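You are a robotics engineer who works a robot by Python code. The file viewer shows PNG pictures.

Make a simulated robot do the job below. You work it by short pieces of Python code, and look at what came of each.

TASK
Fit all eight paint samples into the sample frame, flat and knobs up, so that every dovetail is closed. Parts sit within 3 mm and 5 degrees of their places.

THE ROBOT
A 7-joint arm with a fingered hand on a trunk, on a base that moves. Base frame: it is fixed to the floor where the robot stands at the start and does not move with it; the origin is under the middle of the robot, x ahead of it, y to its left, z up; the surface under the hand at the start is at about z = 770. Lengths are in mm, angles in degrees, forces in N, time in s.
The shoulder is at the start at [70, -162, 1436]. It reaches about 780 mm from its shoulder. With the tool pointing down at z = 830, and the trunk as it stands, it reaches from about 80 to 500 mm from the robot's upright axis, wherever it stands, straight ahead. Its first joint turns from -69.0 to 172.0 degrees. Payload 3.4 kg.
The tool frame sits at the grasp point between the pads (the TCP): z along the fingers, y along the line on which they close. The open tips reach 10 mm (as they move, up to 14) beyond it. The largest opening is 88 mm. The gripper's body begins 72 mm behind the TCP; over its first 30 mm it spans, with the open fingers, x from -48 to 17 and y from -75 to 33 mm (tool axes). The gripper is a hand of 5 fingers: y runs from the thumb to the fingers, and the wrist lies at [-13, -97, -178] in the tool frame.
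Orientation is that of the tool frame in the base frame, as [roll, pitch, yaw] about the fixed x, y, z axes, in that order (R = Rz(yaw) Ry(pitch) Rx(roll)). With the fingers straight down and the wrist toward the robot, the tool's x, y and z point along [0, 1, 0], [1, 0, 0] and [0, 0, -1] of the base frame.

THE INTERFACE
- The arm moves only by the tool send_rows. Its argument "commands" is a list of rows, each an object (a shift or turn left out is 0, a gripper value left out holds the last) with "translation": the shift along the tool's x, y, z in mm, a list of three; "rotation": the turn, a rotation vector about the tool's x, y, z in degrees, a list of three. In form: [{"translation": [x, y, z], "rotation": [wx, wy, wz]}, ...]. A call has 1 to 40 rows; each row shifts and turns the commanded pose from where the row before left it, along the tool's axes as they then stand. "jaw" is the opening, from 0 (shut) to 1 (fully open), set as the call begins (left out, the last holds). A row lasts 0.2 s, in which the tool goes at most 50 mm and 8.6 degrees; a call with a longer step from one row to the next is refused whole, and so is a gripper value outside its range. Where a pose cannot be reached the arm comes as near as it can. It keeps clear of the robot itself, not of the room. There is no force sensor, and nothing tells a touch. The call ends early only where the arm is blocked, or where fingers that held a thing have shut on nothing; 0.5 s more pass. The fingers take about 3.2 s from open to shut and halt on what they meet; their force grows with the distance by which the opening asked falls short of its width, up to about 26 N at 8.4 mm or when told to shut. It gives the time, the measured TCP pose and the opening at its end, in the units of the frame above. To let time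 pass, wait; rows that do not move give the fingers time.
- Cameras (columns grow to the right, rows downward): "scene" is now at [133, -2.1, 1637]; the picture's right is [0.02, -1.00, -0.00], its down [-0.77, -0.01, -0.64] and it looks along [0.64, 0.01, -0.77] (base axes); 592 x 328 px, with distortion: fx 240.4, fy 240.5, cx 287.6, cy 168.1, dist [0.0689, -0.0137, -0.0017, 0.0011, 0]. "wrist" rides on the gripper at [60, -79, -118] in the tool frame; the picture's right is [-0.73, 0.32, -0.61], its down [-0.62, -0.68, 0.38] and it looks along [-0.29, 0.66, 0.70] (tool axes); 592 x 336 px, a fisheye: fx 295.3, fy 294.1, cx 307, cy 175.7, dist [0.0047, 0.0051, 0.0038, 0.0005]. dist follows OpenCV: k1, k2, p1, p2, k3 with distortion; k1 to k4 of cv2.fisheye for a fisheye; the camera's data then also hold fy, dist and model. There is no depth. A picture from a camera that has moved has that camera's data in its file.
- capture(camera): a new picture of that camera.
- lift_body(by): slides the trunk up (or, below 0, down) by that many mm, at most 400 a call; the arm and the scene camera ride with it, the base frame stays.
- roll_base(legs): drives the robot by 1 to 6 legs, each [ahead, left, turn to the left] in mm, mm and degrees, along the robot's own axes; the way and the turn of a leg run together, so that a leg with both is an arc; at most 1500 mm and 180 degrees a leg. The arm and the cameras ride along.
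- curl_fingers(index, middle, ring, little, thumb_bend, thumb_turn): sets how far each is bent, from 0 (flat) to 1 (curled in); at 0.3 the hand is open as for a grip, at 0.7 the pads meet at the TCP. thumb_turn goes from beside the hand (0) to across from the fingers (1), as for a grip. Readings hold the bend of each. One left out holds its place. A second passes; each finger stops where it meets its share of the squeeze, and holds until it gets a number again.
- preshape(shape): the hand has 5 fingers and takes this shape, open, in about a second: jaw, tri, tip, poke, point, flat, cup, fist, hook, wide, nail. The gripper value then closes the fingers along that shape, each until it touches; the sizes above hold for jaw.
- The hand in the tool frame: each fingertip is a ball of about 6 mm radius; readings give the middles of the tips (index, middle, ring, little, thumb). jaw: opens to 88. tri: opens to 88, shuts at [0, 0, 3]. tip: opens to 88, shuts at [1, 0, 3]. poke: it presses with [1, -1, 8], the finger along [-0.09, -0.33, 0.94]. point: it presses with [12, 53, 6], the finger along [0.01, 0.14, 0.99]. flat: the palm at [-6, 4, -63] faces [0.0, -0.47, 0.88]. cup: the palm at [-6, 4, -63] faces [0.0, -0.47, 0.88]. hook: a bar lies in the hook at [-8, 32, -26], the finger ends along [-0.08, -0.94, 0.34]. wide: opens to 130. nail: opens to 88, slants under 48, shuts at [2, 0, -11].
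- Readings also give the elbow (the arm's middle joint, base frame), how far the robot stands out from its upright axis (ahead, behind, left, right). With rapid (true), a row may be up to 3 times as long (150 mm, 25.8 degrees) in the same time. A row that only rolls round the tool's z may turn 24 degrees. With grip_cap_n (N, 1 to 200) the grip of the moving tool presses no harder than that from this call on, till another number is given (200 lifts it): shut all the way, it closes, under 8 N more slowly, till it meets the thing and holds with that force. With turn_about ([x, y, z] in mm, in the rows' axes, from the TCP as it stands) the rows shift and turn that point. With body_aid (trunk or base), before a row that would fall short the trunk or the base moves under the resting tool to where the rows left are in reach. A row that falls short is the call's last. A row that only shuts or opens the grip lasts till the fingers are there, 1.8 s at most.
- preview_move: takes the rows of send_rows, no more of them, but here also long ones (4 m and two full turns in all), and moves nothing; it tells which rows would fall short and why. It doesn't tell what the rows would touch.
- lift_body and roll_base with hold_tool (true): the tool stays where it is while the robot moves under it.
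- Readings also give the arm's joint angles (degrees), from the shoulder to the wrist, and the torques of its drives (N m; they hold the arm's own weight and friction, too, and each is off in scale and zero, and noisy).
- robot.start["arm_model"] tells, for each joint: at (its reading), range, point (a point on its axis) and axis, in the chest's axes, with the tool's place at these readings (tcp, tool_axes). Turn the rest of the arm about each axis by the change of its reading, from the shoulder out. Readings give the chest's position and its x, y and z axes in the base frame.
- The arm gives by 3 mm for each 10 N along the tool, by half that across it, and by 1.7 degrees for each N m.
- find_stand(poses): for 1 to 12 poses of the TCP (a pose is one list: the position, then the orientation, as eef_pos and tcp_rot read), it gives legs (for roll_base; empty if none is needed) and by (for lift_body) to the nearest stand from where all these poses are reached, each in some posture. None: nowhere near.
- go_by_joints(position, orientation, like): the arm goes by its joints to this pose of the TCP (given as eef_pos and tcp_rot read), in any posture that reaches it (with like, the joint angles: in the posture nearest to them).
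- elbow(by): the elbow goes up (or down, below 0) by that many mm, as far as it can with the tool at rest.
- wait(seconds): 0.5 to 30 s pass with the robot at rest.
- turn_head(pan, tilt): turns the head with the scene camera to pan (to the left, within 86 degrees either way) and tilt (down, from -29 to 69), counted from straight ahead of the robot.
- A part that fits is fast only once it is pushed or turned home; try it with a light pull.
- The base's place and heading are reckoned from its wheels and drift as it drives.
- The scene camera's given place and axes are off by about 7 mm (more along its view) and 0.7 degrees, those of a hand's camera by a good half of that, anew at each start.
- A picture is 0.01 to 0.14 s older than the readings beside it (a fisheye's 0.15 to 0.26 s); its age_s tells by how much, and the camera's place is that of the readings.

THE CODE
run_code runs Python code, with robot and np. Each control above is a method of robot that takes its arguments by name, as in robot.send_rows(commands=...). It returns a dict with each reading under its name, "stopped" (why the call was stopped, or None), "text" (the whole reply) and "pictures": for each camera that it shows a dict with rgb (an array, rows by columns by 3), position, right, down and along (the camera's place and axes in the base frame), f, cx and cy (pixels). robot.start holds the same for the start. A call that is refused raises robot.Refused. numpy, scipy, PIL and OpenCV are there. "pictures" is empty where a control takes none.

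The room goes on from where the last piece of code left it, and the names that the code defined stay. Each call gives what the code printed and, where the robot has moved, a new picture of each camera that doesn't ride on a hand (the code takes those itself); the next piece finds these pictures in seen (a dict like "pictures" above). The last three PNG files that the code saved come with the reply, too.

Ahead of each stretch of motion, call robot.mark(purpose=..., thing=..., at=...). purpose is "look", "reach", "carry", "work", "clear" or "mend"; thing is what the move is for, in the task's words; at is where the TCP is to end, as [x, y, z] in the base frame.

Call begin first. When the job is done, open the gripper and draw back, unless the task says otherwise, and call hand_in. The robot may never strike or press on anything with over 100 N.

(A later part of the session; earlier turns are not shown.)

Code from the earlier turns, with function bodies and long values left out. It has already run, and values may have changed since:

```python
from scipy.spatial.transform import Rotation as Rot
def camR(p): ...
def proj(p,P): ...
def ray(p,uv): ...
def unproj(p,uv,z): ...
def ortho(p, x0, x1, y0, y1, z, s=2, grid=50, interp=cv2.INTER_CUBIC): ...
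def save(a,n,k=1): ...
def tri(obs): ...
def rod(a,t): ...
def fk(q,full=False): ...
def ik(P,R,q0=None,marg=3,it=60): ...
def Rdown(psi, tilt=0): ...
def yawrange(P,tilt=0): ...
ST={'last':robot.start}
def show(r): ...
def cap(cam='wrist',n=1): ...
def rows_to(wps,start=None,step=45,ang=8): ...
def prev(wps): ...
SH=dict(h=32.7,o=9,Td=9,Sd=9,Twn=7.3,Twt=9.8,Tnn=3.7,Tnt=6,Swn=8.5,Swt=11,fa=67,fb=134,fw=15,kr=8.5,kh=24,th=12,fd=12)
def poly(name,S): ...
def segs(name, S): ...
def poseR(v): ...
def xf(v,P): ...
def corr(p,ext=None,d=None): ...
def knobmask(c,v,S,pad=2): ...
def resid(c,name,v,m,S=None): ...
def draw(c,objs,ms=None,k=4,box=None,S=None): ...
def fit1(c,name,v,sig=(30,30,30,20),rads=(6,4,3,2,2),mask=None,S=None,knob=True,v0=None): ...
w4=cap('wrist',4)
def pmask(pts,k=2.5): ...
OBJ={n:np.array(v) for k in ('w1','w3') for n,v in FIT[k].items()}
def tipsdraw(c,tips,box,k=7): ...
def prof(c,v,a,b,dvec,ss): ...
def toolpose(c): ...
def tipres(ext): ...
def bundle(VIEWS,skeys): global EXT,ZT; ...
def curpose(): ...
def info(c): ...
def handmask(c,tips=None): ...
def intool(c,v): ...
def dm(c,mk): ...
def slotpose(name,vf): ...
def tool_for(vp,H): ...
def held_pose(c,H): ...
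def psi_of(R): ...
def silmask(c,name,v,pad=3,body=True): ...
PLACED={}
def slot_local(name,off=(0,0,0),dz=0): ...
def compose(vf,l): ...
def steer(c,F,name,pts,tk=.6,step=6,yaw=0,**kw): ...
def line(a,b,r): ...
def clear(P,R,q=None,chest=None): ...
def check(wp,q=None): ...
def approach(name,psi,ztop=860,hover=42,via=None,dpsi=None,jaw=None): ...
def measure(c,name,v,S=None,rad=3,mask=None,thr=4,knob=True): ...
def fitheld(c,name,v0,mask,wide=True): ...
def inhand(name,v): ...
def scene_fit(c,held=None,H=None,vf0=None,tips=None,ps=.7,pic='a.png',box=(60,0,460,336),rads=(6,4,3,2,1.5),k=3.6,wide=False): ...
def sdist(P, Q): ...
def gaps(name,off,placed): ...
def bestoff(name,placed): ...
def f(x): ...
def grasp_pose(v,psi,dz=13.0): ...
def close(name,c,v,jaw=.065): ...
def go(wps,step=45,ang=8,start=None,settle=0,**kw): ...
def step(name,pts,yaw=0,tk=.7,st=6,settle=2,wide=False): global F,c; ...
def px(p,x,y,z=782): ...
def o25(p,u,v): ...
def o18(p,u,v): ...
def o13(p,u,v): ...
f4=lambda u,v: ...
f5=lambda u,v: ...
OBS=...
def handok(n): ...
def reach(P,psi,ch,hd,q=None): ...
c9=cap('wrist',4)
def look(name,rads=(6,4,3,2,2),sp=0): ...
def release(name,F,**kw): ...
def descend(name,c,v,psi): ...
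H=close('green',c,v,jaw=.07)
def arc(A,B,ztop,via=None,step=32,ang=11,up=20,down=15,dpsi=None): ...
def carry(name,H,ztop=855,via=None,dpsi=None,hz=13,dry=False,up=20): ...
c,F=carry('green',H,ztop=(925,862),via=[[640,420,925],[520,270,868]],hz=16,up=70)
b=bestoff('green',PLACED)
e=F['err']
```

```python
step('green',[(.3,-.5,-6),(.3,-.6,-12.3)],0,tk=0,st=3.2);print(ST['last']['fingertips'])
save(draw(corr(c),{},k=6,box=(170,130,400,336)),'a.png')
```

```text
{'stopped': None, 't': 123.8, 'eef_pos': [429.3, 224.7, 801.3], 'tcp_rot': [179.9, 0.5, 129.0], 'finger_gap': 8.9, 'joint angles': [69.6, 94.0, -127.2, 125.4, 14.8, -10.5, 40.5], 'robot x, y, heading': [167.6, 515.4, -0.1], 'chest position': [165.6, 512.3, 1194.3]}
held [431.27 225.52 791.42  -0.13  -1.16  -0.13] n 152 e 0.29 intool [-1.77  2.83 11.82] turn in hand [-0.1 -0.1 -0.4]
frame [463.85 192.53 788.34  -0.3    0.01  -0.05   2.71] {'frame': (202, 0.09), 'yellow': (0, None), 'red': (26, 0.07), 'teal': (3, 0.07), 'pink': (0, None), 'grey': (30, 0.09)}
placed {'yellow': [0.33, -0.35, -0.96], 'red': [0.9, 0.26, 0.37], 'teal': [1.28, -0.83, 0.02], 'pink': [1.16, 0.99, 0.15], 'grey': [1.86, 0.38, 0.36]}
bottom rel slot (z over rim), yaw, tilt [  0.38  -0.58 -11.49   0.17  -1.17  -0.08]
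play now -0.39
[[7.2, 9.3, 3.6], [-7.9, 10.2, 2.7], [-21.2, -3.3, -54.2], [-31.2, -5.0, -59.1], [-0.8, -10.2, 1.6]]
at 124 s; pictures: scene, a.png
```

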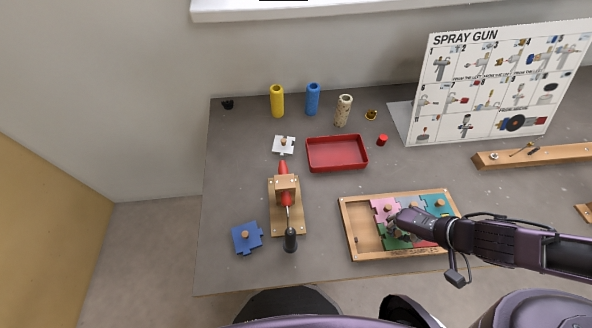

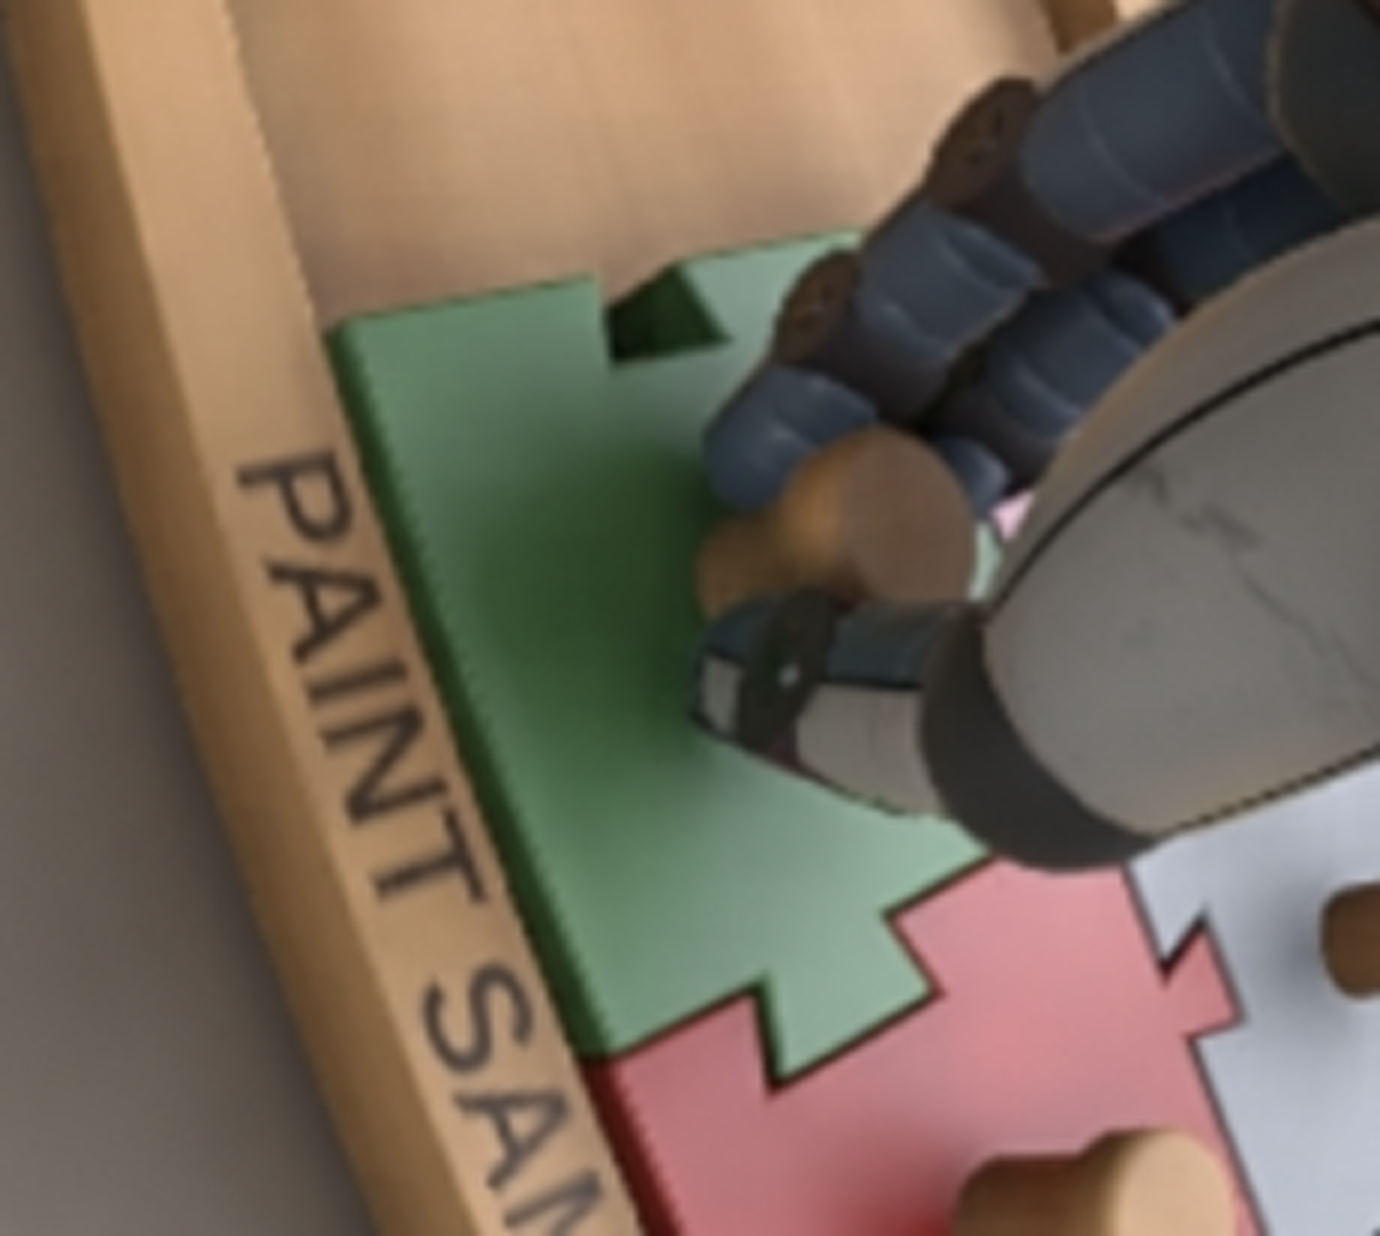

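```python
c,F2=release('green',F,pic='b.png')
s8=cap('scene',4)
vw,m,e=fit1(corr(c),'white',OBJ['white'],sig=(10,10,.1,5),rads=(3,2,1.5),knob=False);print(vw.round(1),len(m),e)
print('tray corner',tri([(corr(c9),np.array([1088/3.6,263/3.6])),(corr(w4),np.array([380/2.5,0]))])[0].round(), unproj(corr(c9),[[1088/3.6,263/3.6],[900/3.6,287/3.6]],800).round())
for k in OBS: OBS[k]=OBS[k]+[-2,-4,0,0]
A=curpose()
for psi in(-60,-45,-30,-15):
    G=grasp_pose(OBJ['white'],psi);q=check(arc(A,G,(865,915),via=[[520,290,875],[640,380,915]]))
    B=grasp_pose(slotpose('white',OBJ['frame']),psi+103,16);check(arc(G,B,(915,862),via=[[640,380,915],[520,310,870]],up=60),q)
```

```text
{'stopped': None, 't': 125.4, 'eef_pos': [429.3, 225.2, 800.8], 'tcp_rot': [179.7, 0.5, 129.2], 'finger_gap': 29.3, 'joint angles': [69.9, 94.0, -127.7, 125.3, 14.2, -10.3, 41.0], 'robot x, y, heading': [167.6, 515.4, -0.1], 'chest position': [166.0, 512.4, 1194.1]}
[[6.8, 20.0, 2.7], [-6.4, 18.3, 2.3], [-20.6, -6.2, -48.9], [-29.5, -6.9, -54.2], [0.6, -13.6, 0.3]]
frame [464.41 191.85 787.02  -0.31   0.07   0.1    2.76] {'frame': (228, 0.13), 'yellow': (0, None), 'red': (66, 0.07), 'teal': (1, 0.14), 'pink': (0, None), 'grey': (27, 0.07), 'green': (149, 0.23)}
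placed {'yellow': [0.33, -0.35, -0.96], 'red': [0.74, -0.31, 0.21], 'teal': [1.27, -0.48, 0.09], 'pink': [1.16, 0.99, 0.15], 'grey': [1.73, 0.76, 0.22], 'green': [0.51, 0.05, 0.79]}
[ 745.3  469.2  781.  -103.5] 23 0.186204865598279
tray corner [617. 337. 858.] [[755. 402. 800.]
 [650. 405. 800.]]
n 20 ikerr 0.3 q [  77.   -2. -123.   51.   66.  -76.  128.] {'post': (29, 2, 19), 'tray': (14, 0, 18)}
n 18 ikerr 4.7 q [  81.   84. -142.  132.   -5.  -22.   63.] {'post': (32, 1, 0), 'tray': (15, 0, 0)}
n 20 ikerr 0.2 q [  75.    6. -114.   63.   51.  -75.  120.] {'post': (15, 2, 19), 'tray': (21, 1, 19)}
n 18 ikerr 0.3 q [  84.   83. -141.  128.   35.  -12.   14.] {'post': (22, 2, 0), 'tray': (22, 0, 0)}
n 20 ikerr 0.2 q [  69.   13. -103.   71.   37.  -74.  106.] {'post': (21, 2, 19), 'ytube': (66, 1, 17), 'tray': (22, 1, 19)}
n 18 ikerr 0.2 q [  89.   80. -144.  124.   89.  -14.  -48.] {'post': (27, 2, 0), 'ytube': (67, 1, 0), 'tray': (33, 0, 0)}
n 20 ikerr 0.2 q [ 67.  18. -99.  76.  32. -66.  93.] {'post': (27, 6, 19), 'ytube': (63, 1, 17), 'tray': (25, 1, 19)}
n 18 ikerr 0.2 q [  77.   79. -127.  120.  106.  -27.  -75.] {'post': (32, 2, 0), 'ytube': (63, 1, 0), 'tray': (39, 1, 0)}
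at 125 s; pictures: scene, b.png
```

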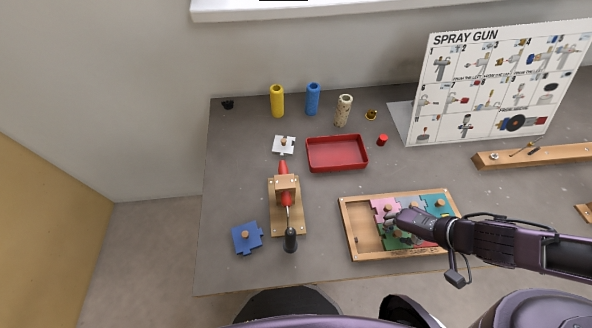

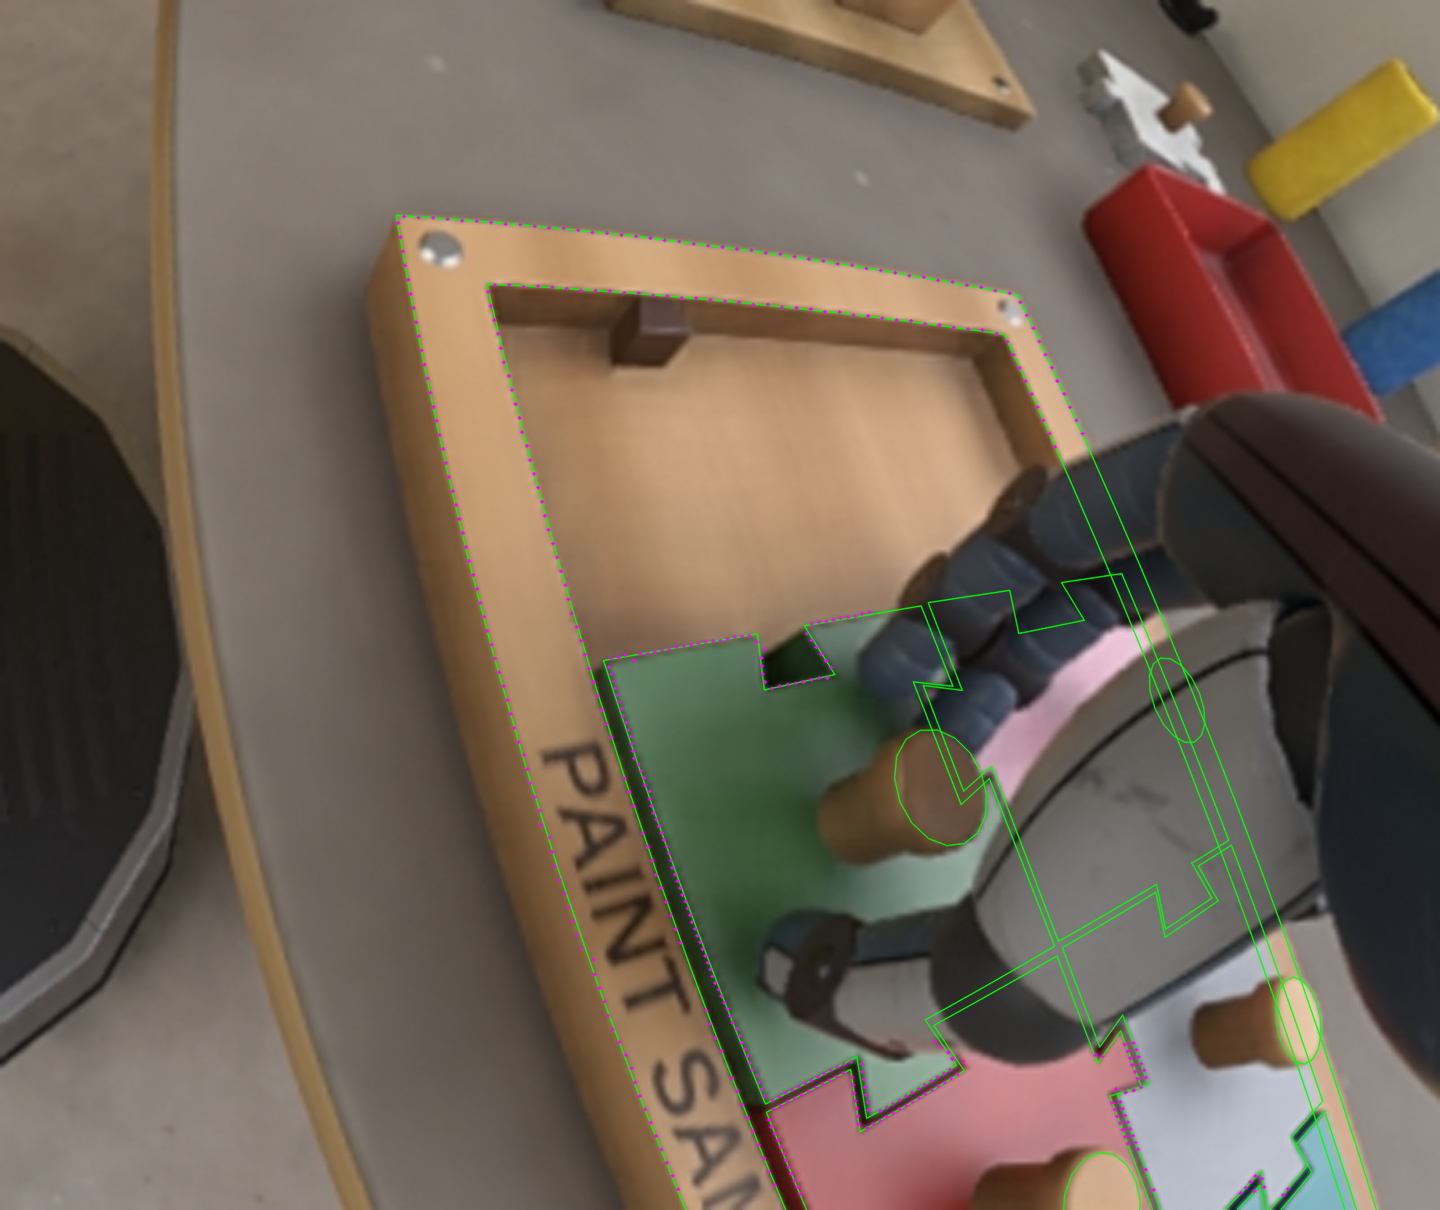

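```python
psi=-20;OBJ['white']=vw.copy()
G=grasp_pose(OBJ['white'],psi)
wp=arc(curpose(),(G[0]+[0,0,45],G[1]),(865,890),via=[[520,270,870],[660,380,890]],down=0,step=40);check(wp);r=prev(wp)
if 'every row is in reach' in r['text']:
    robot.mark(purpose='reach',thing='white paint sample',at=[float(x) for x in G[0]])
    go(wp,ang=8.5)
    c,v=look('white',sp=5)
```

```text
n 15 ikerr 0.2 q [ 72.  19. -98.  81.  36. -74.  96.] {'post': (45, 1, 14), 'ytube': (64, 1, 14), 'tray': (48, 0, 14)}
every row is in reach
fingertips at the last pose, as now bent (base frame): [[766.0, 469.0, 837.0], [759.0, 456.0, 838.0], [732.0, 451.0, 889.0], [728.0, 443.0, 894.0], [734.0, 474.0, 840.0]]
{'stopped': None, 't': 129.7, 'eef_pos': [744.1, 470.3, 839.8], 'tcp_rot': [-179.8, -0.1, 69.8], 'finger_gap': 34.5, 'joint angles': [76.1, 18.3, -104.9, 81.4, 40.1, -71.7, 100.3], 'robot x, y, heading': [167.6, 515.4, -0.1], 'chest position': [168.0, 513.6, 1194.7]}
tool [744.08 469.4  838.55] [-179.68    0.08   69.82]
white [ 742.63  466.7   782.71 -104.72] 170 0.07 intool [-2.96 -0.12 55.84]
{'roller': (165, 7), 'post': (45, 1), 'ytube': (64, 1), 'btube': (88, 1), 'beige': (108, 1), 'tray': (46, 0)}
at 130 s; pictures: scene, a.png
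```

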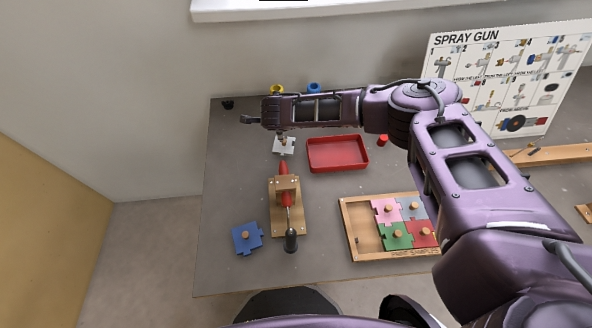

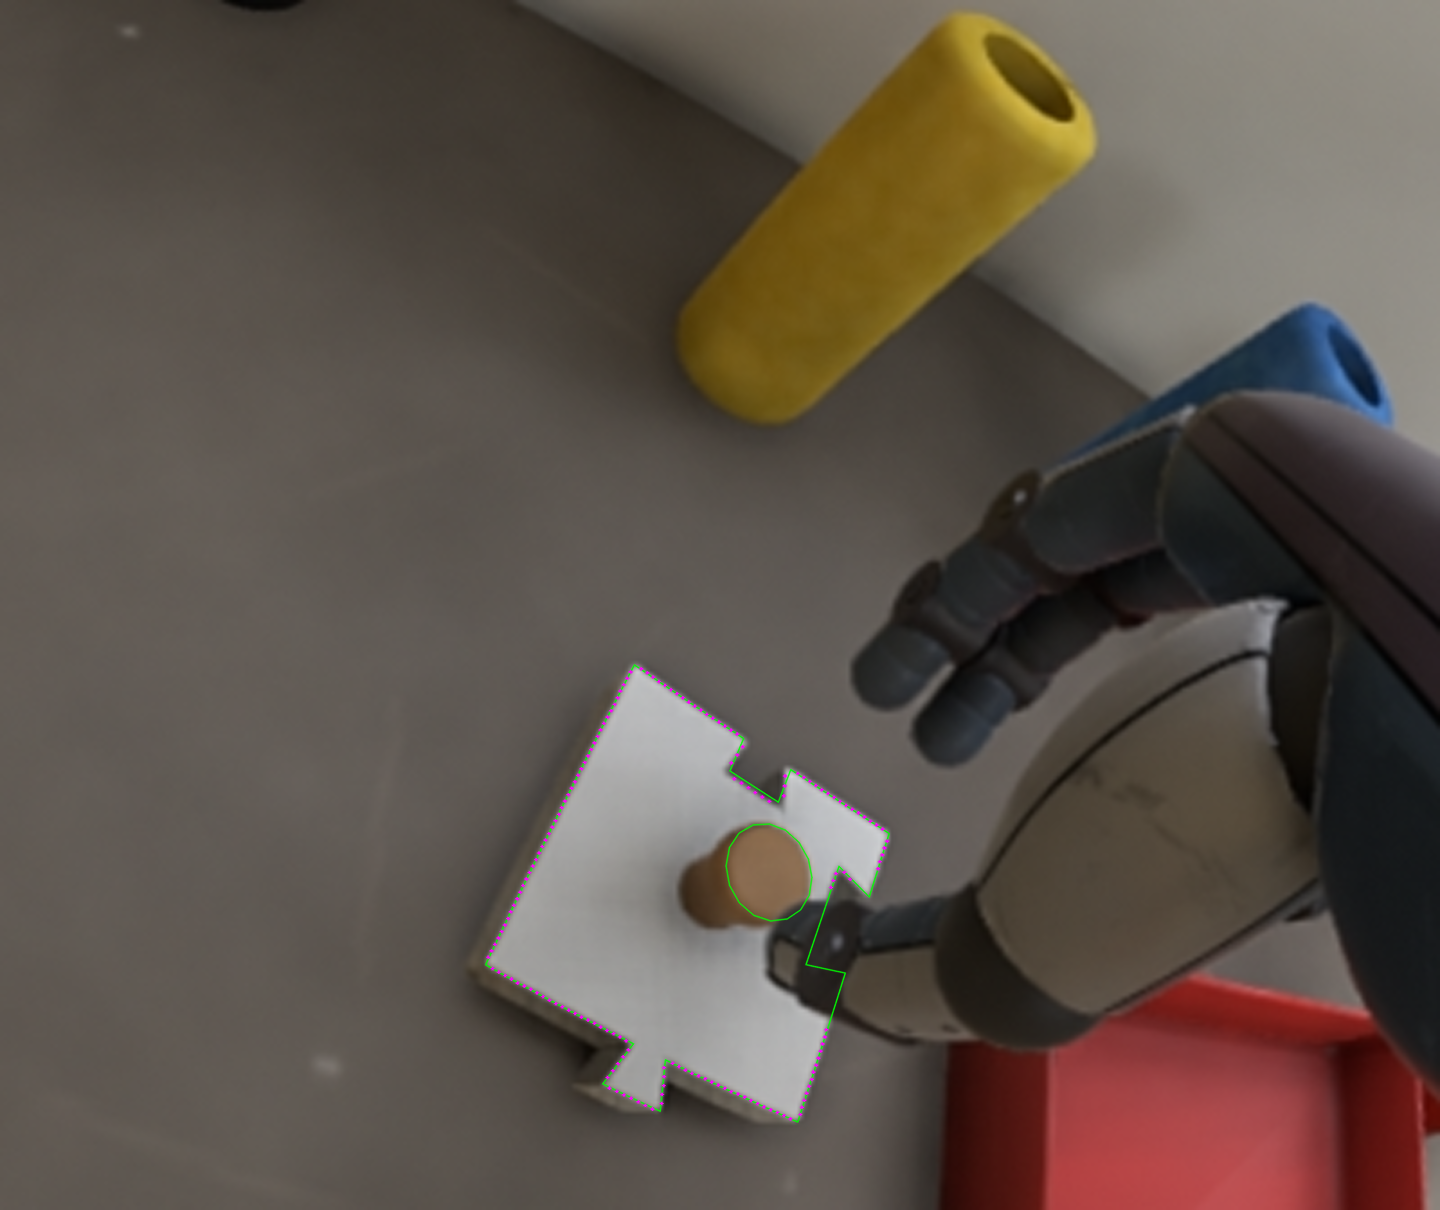

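```python
SH['Kw']=6.1;SH['Kd']=8.2
v[2]-=1
c,v=descend('white',c,v,psi)
H=close('white',c,v,jaw=.07)
kw=dict(ztop=(880,862),via=[[670,370,880],[520,305,866]],hz=15,up=50)
carry('white',H,dry=True,**kw)
```

```text
{'stopped': None, 't': 131.0, 'eef_pos': [743.4, 468.7, 794.3], 'tcp_rot': [179.9, -0.2, 69.8], 'finger_gap': 34.5, 'joint angles': [71.8, 16.2, -107.3, 75.7, 36.3, -67.1, 102.5], 'robot x, y, heading': [167.6, 515.4, -0.1], 'chest position': [166.9, 513.7, 1194.0]}
tool [742.54 467.84 794.41] [179.86  -0.08  69.65]
white [ 742.6   466.61  782.51 -104.92] 151 0.13 intool [-1.15  0.45 11.89]
{'roller': (143, 7), 'post': (26, 2), 'ytube': (66, 1), 'btube': (89, 1), 'beige': (106, 1), 'tray': (23, 1)}
{'stopped': None, 't': 132.7, 'eef_pos': [741.9, 468.8, 796.7], 'tcp_rot': [179.9, -0.2, 69.8], 'finger_gap': 10.2, 'joint angles': [71.8, 16.5, -107.3, 76.3, 36.2, -67.4, 102.7], 'robot x, y, heading': [167.6, 515.4, -0.1], 'chest position': [167.1, 513.7, 1194.0]}
[[6.1, 9.9, 3.2], [-8.0, 9.5, 3.8], [-20.9, -6.1, -52.8], [-31.2, -5.8, -57.4], [-0.3, -9.4, 2.0]]
[ 743.29  465.99  782.73 -104.18    0.68    0.83] 146 0.11842375629098138 [-0.64  2.64 12.06]
n 17 ikerr 0.3 q [  96.   83. -144.  124.  107.  -26.  -71.] {'post': (30, 2, 0), 'ytube': (67, 1, 0), 'tray': (33, 0, 0)}
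piece clearance {'roller': 134, 'post': 44, 'ytube': 84, 'btube': 110, 'beige': 110, 'tray': 10}
every row is in reach
fingertips at the last pose, as now bent (base frame): [[427.0, 299.0, 827.0], [441.0, 297.0, 827.0], [452.0, 279.0, 883.0], [461.0, 278.0, 888.0], [431.0, 278.0, 827.0]]
at 133 s; pictures: scene, a.png
```

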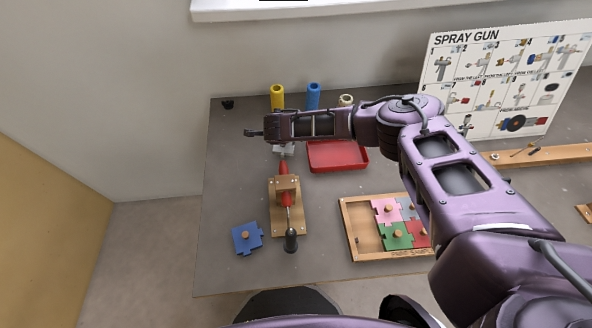

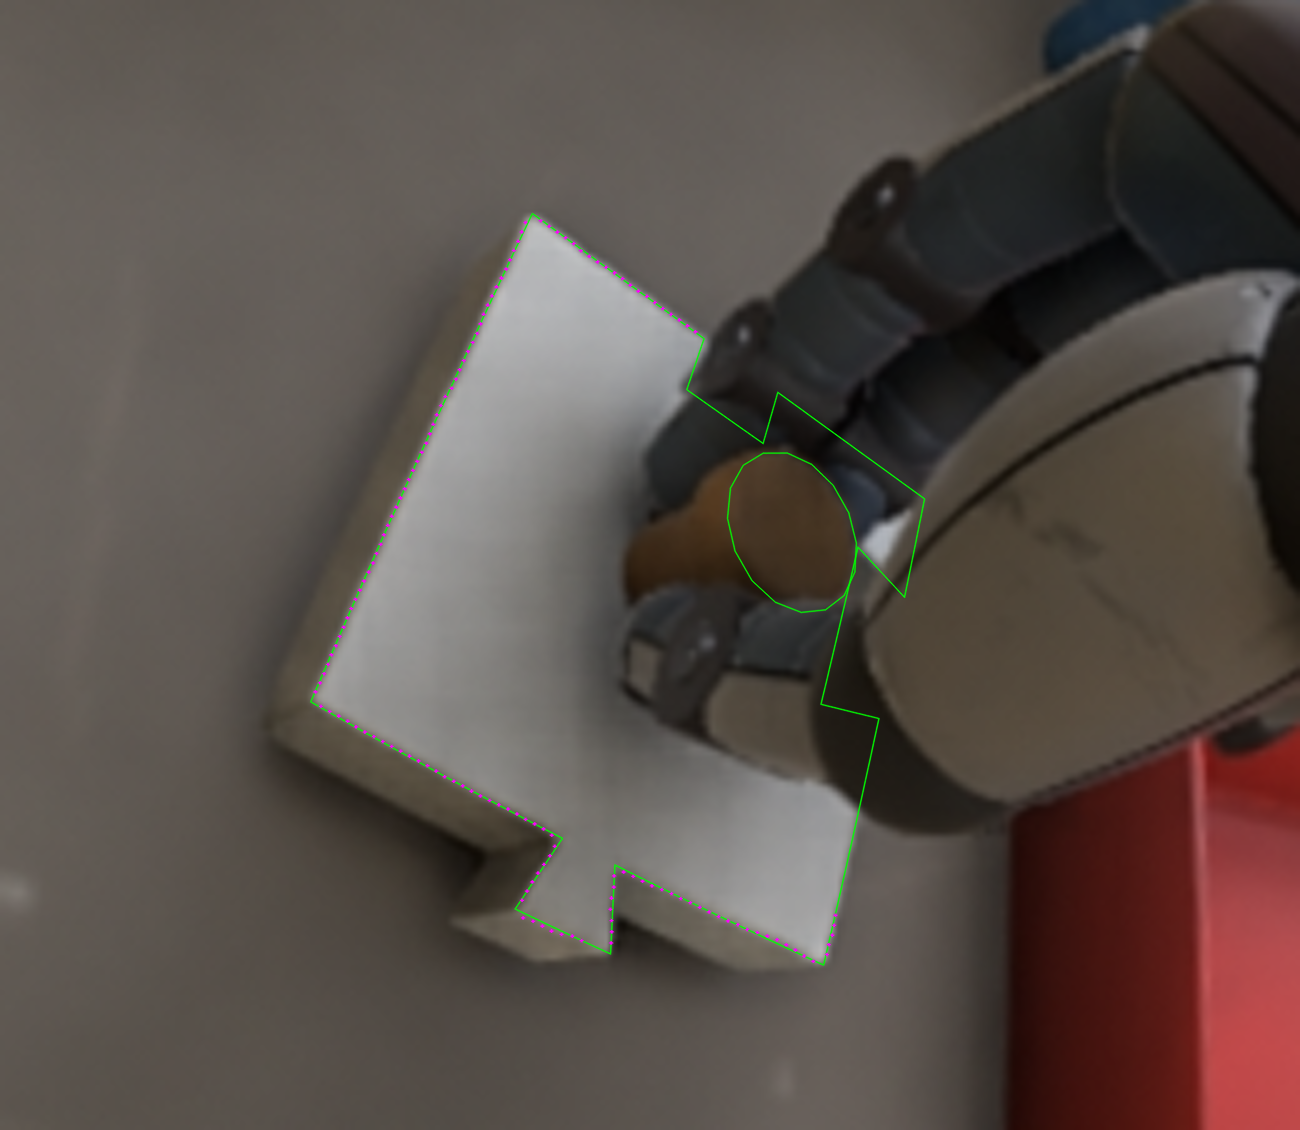

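```python
OBJ['frame']=np.array([465.1,192.3,787.5,-.4])
c,F=carry('white',H,**kw)
```

```text
n 18 ikerr 0.2 q [  96.   83. -144.  124.  107.  -26.  -71.] {'post': (30, 2, 0), 'ytube': (67, 1, 0), 'tray': (33, 0, 0)}
piece clearance {'roller': 134, 'post': 43, 'ytube': 84, 'btube': 110, 'beige': 110, 'tray': 10}
every row is in reach
fingertips at the last pose, as now bent (base frame): [[427.0, 299.0, 827.0], [441.0, 296.0, 827.0], [452.0, 279.0, 883.0], [461.0, 278.0, 888.0], [431.0, 278.0, 828.0]]
{'stopped': None, 't': 137.0, 'eef_pos': [430.1, 286.0, 829.0], 'tcp_rot': [178.9, 0.4, 173.5], 'finger_gap': 9.9, 'joint angles': [81.2, 84.8, -127.1, 124.9, 103.0, -28.4, -68.0], 'robot x, y, heading': [167.6, 515.4, -0.1], 'chest position': [166.1, 512.7, 1195.1]}
[[6.1, 9.9, 3.2], [-7.8, 8.8, 2.7], [-20.9, -3.9, -55.3], [-30.8, -4.4, -58.4], [-0.5, -9.1, 2.1]]
tool [432.   286.39 828.08] [179.02   0.4  173.41]
held [433.05 288.82 815.48   1.24  -0.46   1.42] n 149 e 0.14 intool [-0.67  2.33 12.65] turn in hand [ 0.5  1.6 -1.7]
frame [465.7  192.84 786.71  -0.33   0.19  -0.12   2.66] {'frame': (120, 0.09), 'yellow': (0, None), 'red': (0, None), 'teal': (0, None), 'pink': (54, 0.12), 'grey': (0, None), 'green': (68, 0.17)}
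placed {'yellow': [0.33, -0.35, -0.96], 'red': [0.74, -0.31, 0.21], 'teal': [1.27, -0.48, 0.09], 'pink': [1.24, 0.48, 0.72], 'grey': [1.73, 0.76, 0.22], 'green': [1.34, 0.17, 0.66]}
bottom rel slot (z over rim), yaw, tilt [-0.43 -3.58 13.92  1.57 -0.66  1.54]
at 137 s; pictures: scene, a.png
```

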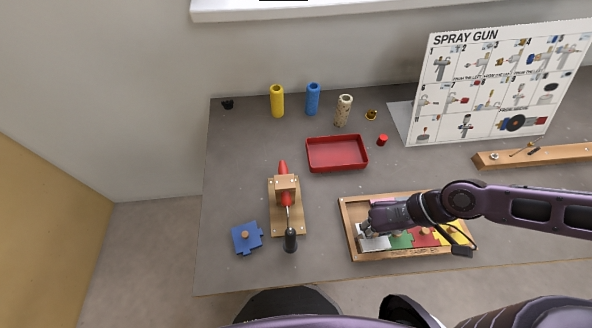

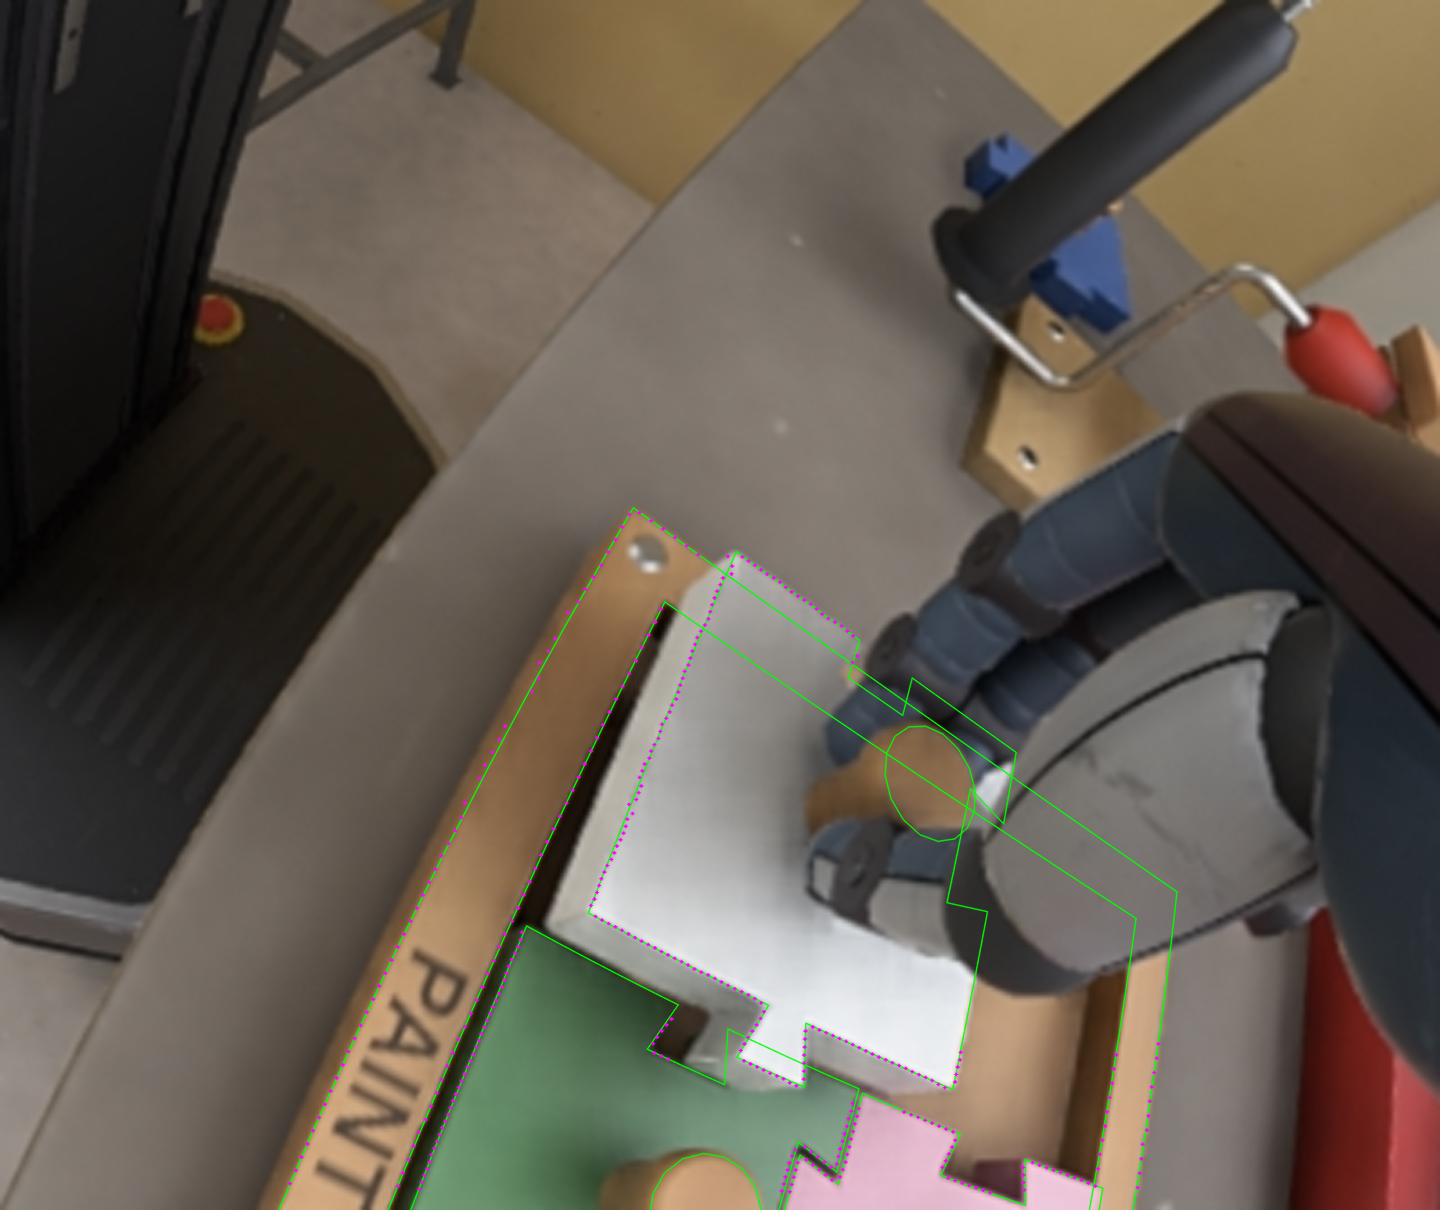

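```python
for n in('green','pink'):PLACED[n]=(PLACED[n]+F['off'][n])/2
b=bestoff('white',PLACED)
step('white',[(b[0],b[1],5.5)],b[2],tk=.5,st=5);print(ST['last']['fingertips'])
save(draw(corr(c),{},k=6,box=(170,120,400,336)),'b.png')
```

```text
best [0.47 0.02 0.33] play 0.68
{'stopped': None, 't': 137.9, 'eef_pos': [431.6, 290.7, 820.7], 'tcp_rot': [178.6, 1.3, 172.4], 'finger_gap': 10.0, 'joint angles': [79.7, 83.6, -127.9, 124.7, 100.5, -24.7, -66.0], 'robot x, y, heading': [167.6, 515.4, -0.1], 'chest position': [166.1, 512.7, 1195.1]}
held [434.43 293.89 806.83  -0.01  -0.3    0.22] n 147 e 0.14 intool [-0.79  2.4  12.73] turn in hand [-0.1 -0.1  0.1]
frame [465.12 193.57 786.53  -0.37   0.16  -0.12   2.66] {'frame': (126, 0.1), 'yellow': (0, None), 'red': (0, None), 'teal': (0, None), 'pink': (50, 0.12), 'grey': (0, None), 'green': (81, 0.18)}
placed {'yellow': [0.33, -0.35, -0.96], 'red': [0.74, -0.31, 0.21], 'teal': [1.27, -0.48, 0.09], 'pink': [1.27, 0.5, 0.71], 'grey': [1.73, 0.76, 0.22], 'green': [1.32, 0.25, 0.57]}
bottom rel slot (z over rim), yaw, tilt [ 1.72  0.75  5.48  0.36 -0.47  0.35]
play now -0.07
[[6.1, 9.9, 3.2], [-7.8, 8.8, 2.7], [-20.9, -3.9, -55.3], [-30.8, -4.4, -58.4], [-0.5, -9.1, 2.1]]
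at 138 s; pictures: scene, a.png, b.png
```

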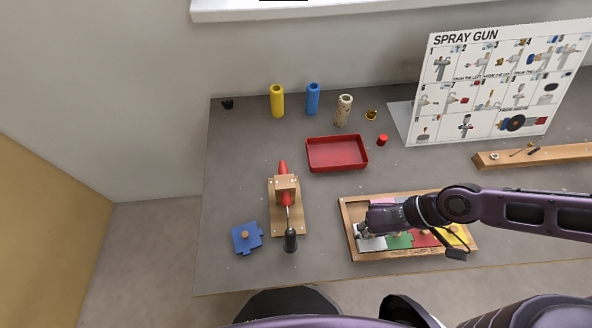

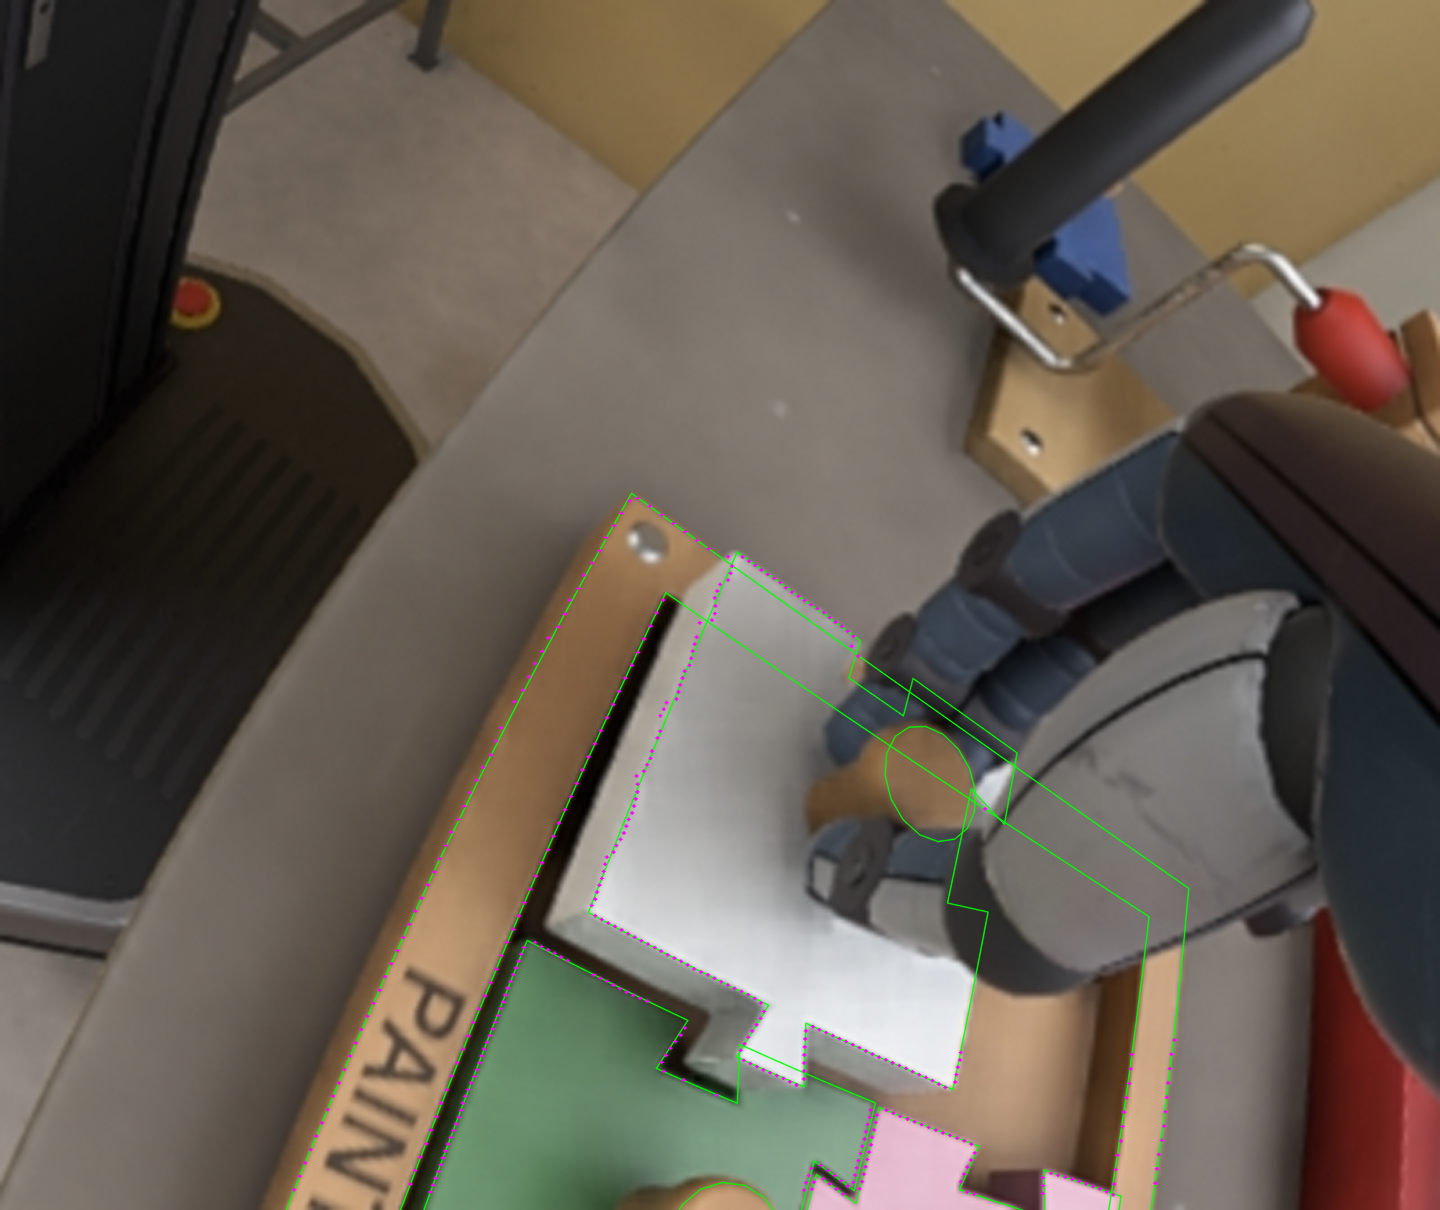

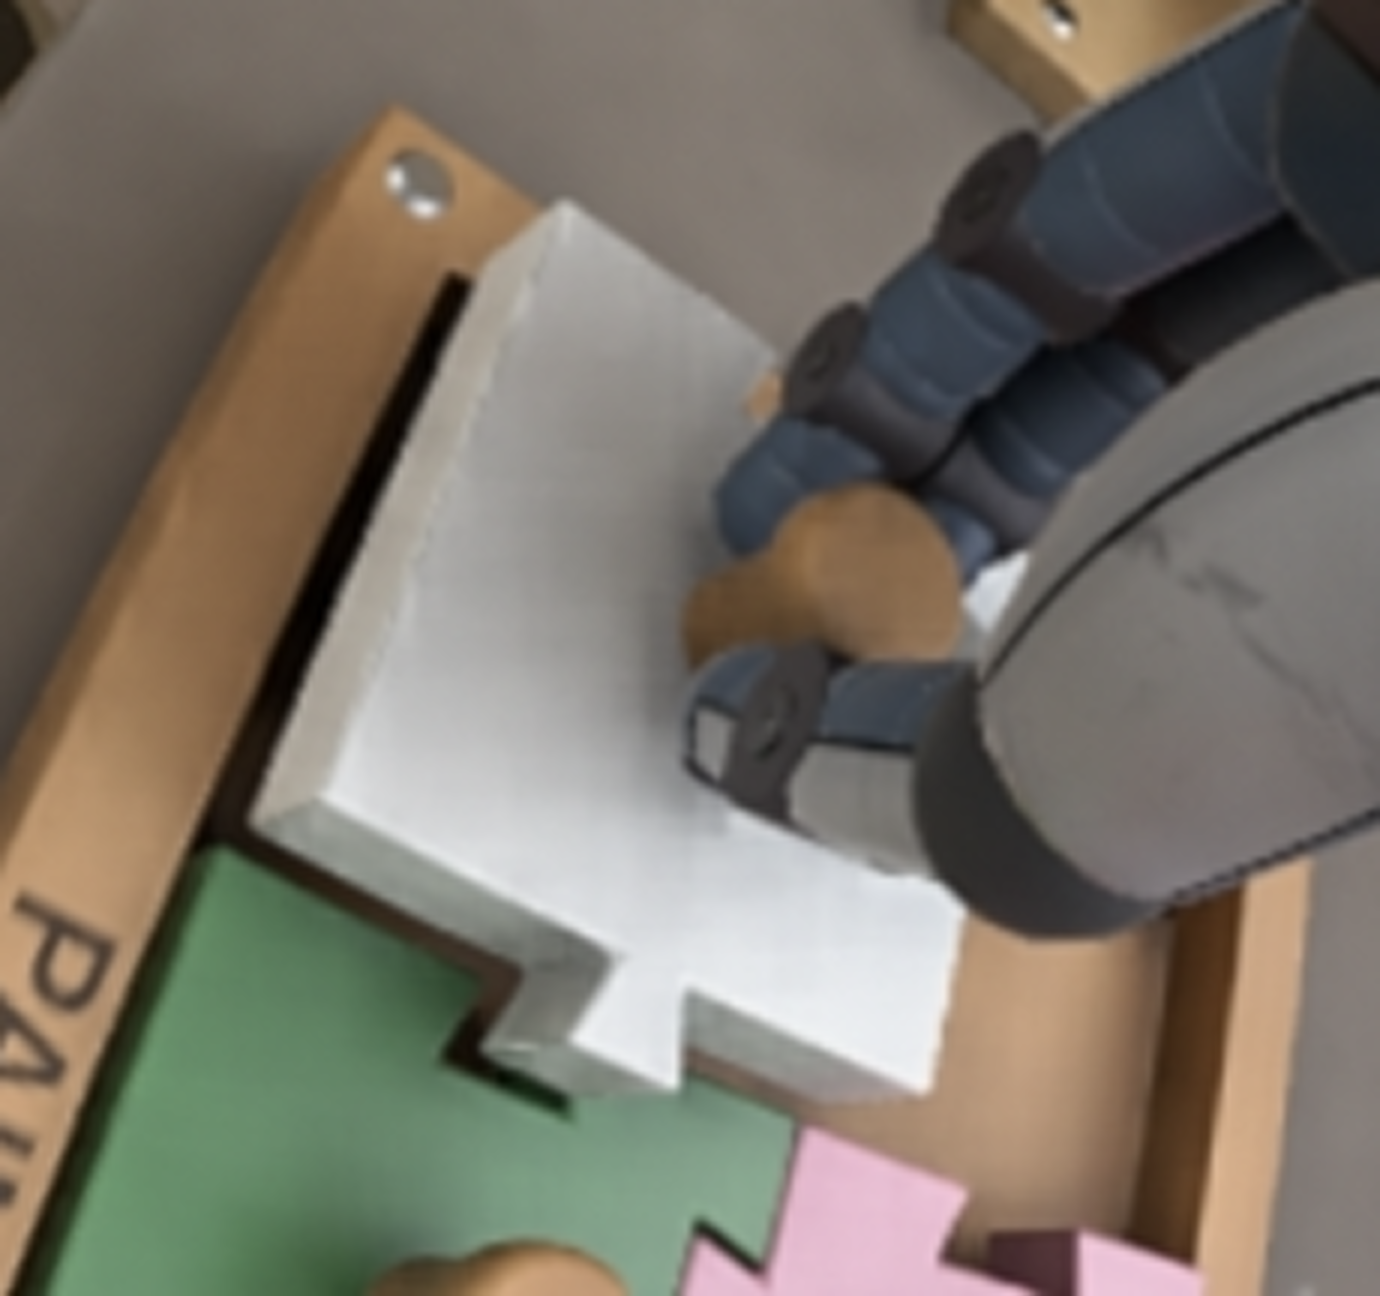

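```python
step('white',[(.5,.05,3.6)],F['err'][3],tk=0,st=5)
e=F['err']
if gaps('white',e[[0,1,3]],F['off']).min()>-.1:
    step('white',[(.4,0,1.5),(.4,0,-1.8)],e[3],tk=0,st=2.2);print(ST['last']['fingertips'])
save(draw(corr(c),{},k=6,box=(170,120,400,336)),'a.png')
```

```text
{'stopped': None, 't': 139.2, 'eef_pos': [430.6, 290.9, 818.5], 'tcp_rot': [178.6, 1.3, 172.4], 'finger_gap': 10.4, 'joint angles': [79.4, 83.4, -128.0, 124.5, 100.7, -24.4, -66.4], 'robot x, y, heading': [167.6, 515.4, -0.1], 'chest position': [166.2, 512.7, 1195.1]}
held [432.95 291.24 807.26   2.    -1.93   0.57] n 150 e 0.12 intool [-0.15  1.51 11.24] turn in hand [ 1.6  0.2 -2. ]
frame [465.78 193.16 787.02  -0.25   0.25  -0.15   2.66] {'frame': (114, 0.09), 'yellow': (0, None), 'red': (0, None), 'teal': (0, None), 'pink': (53, 0.15), 'grey': (0, None), 'green': (61, 0.11)}
placed {'yellow': [0.33, -0.35, -0.96], 'red': [0.74, -0.31, 0.21], 'teal': [1.27, -0.48, 0.09], 'pink': [1.26, 0.36, 0.66], 'grey': [1.73, 0.76, 0.22], 'green': [1.35, 0.13, 0.64]}
bottom rel slot (z over rim), yaw, tilt [-0.29 -1.83  5.31  2.25 -2.17  0.73]
play now -0.99
at 139 s; pictures: scene, a.png
```

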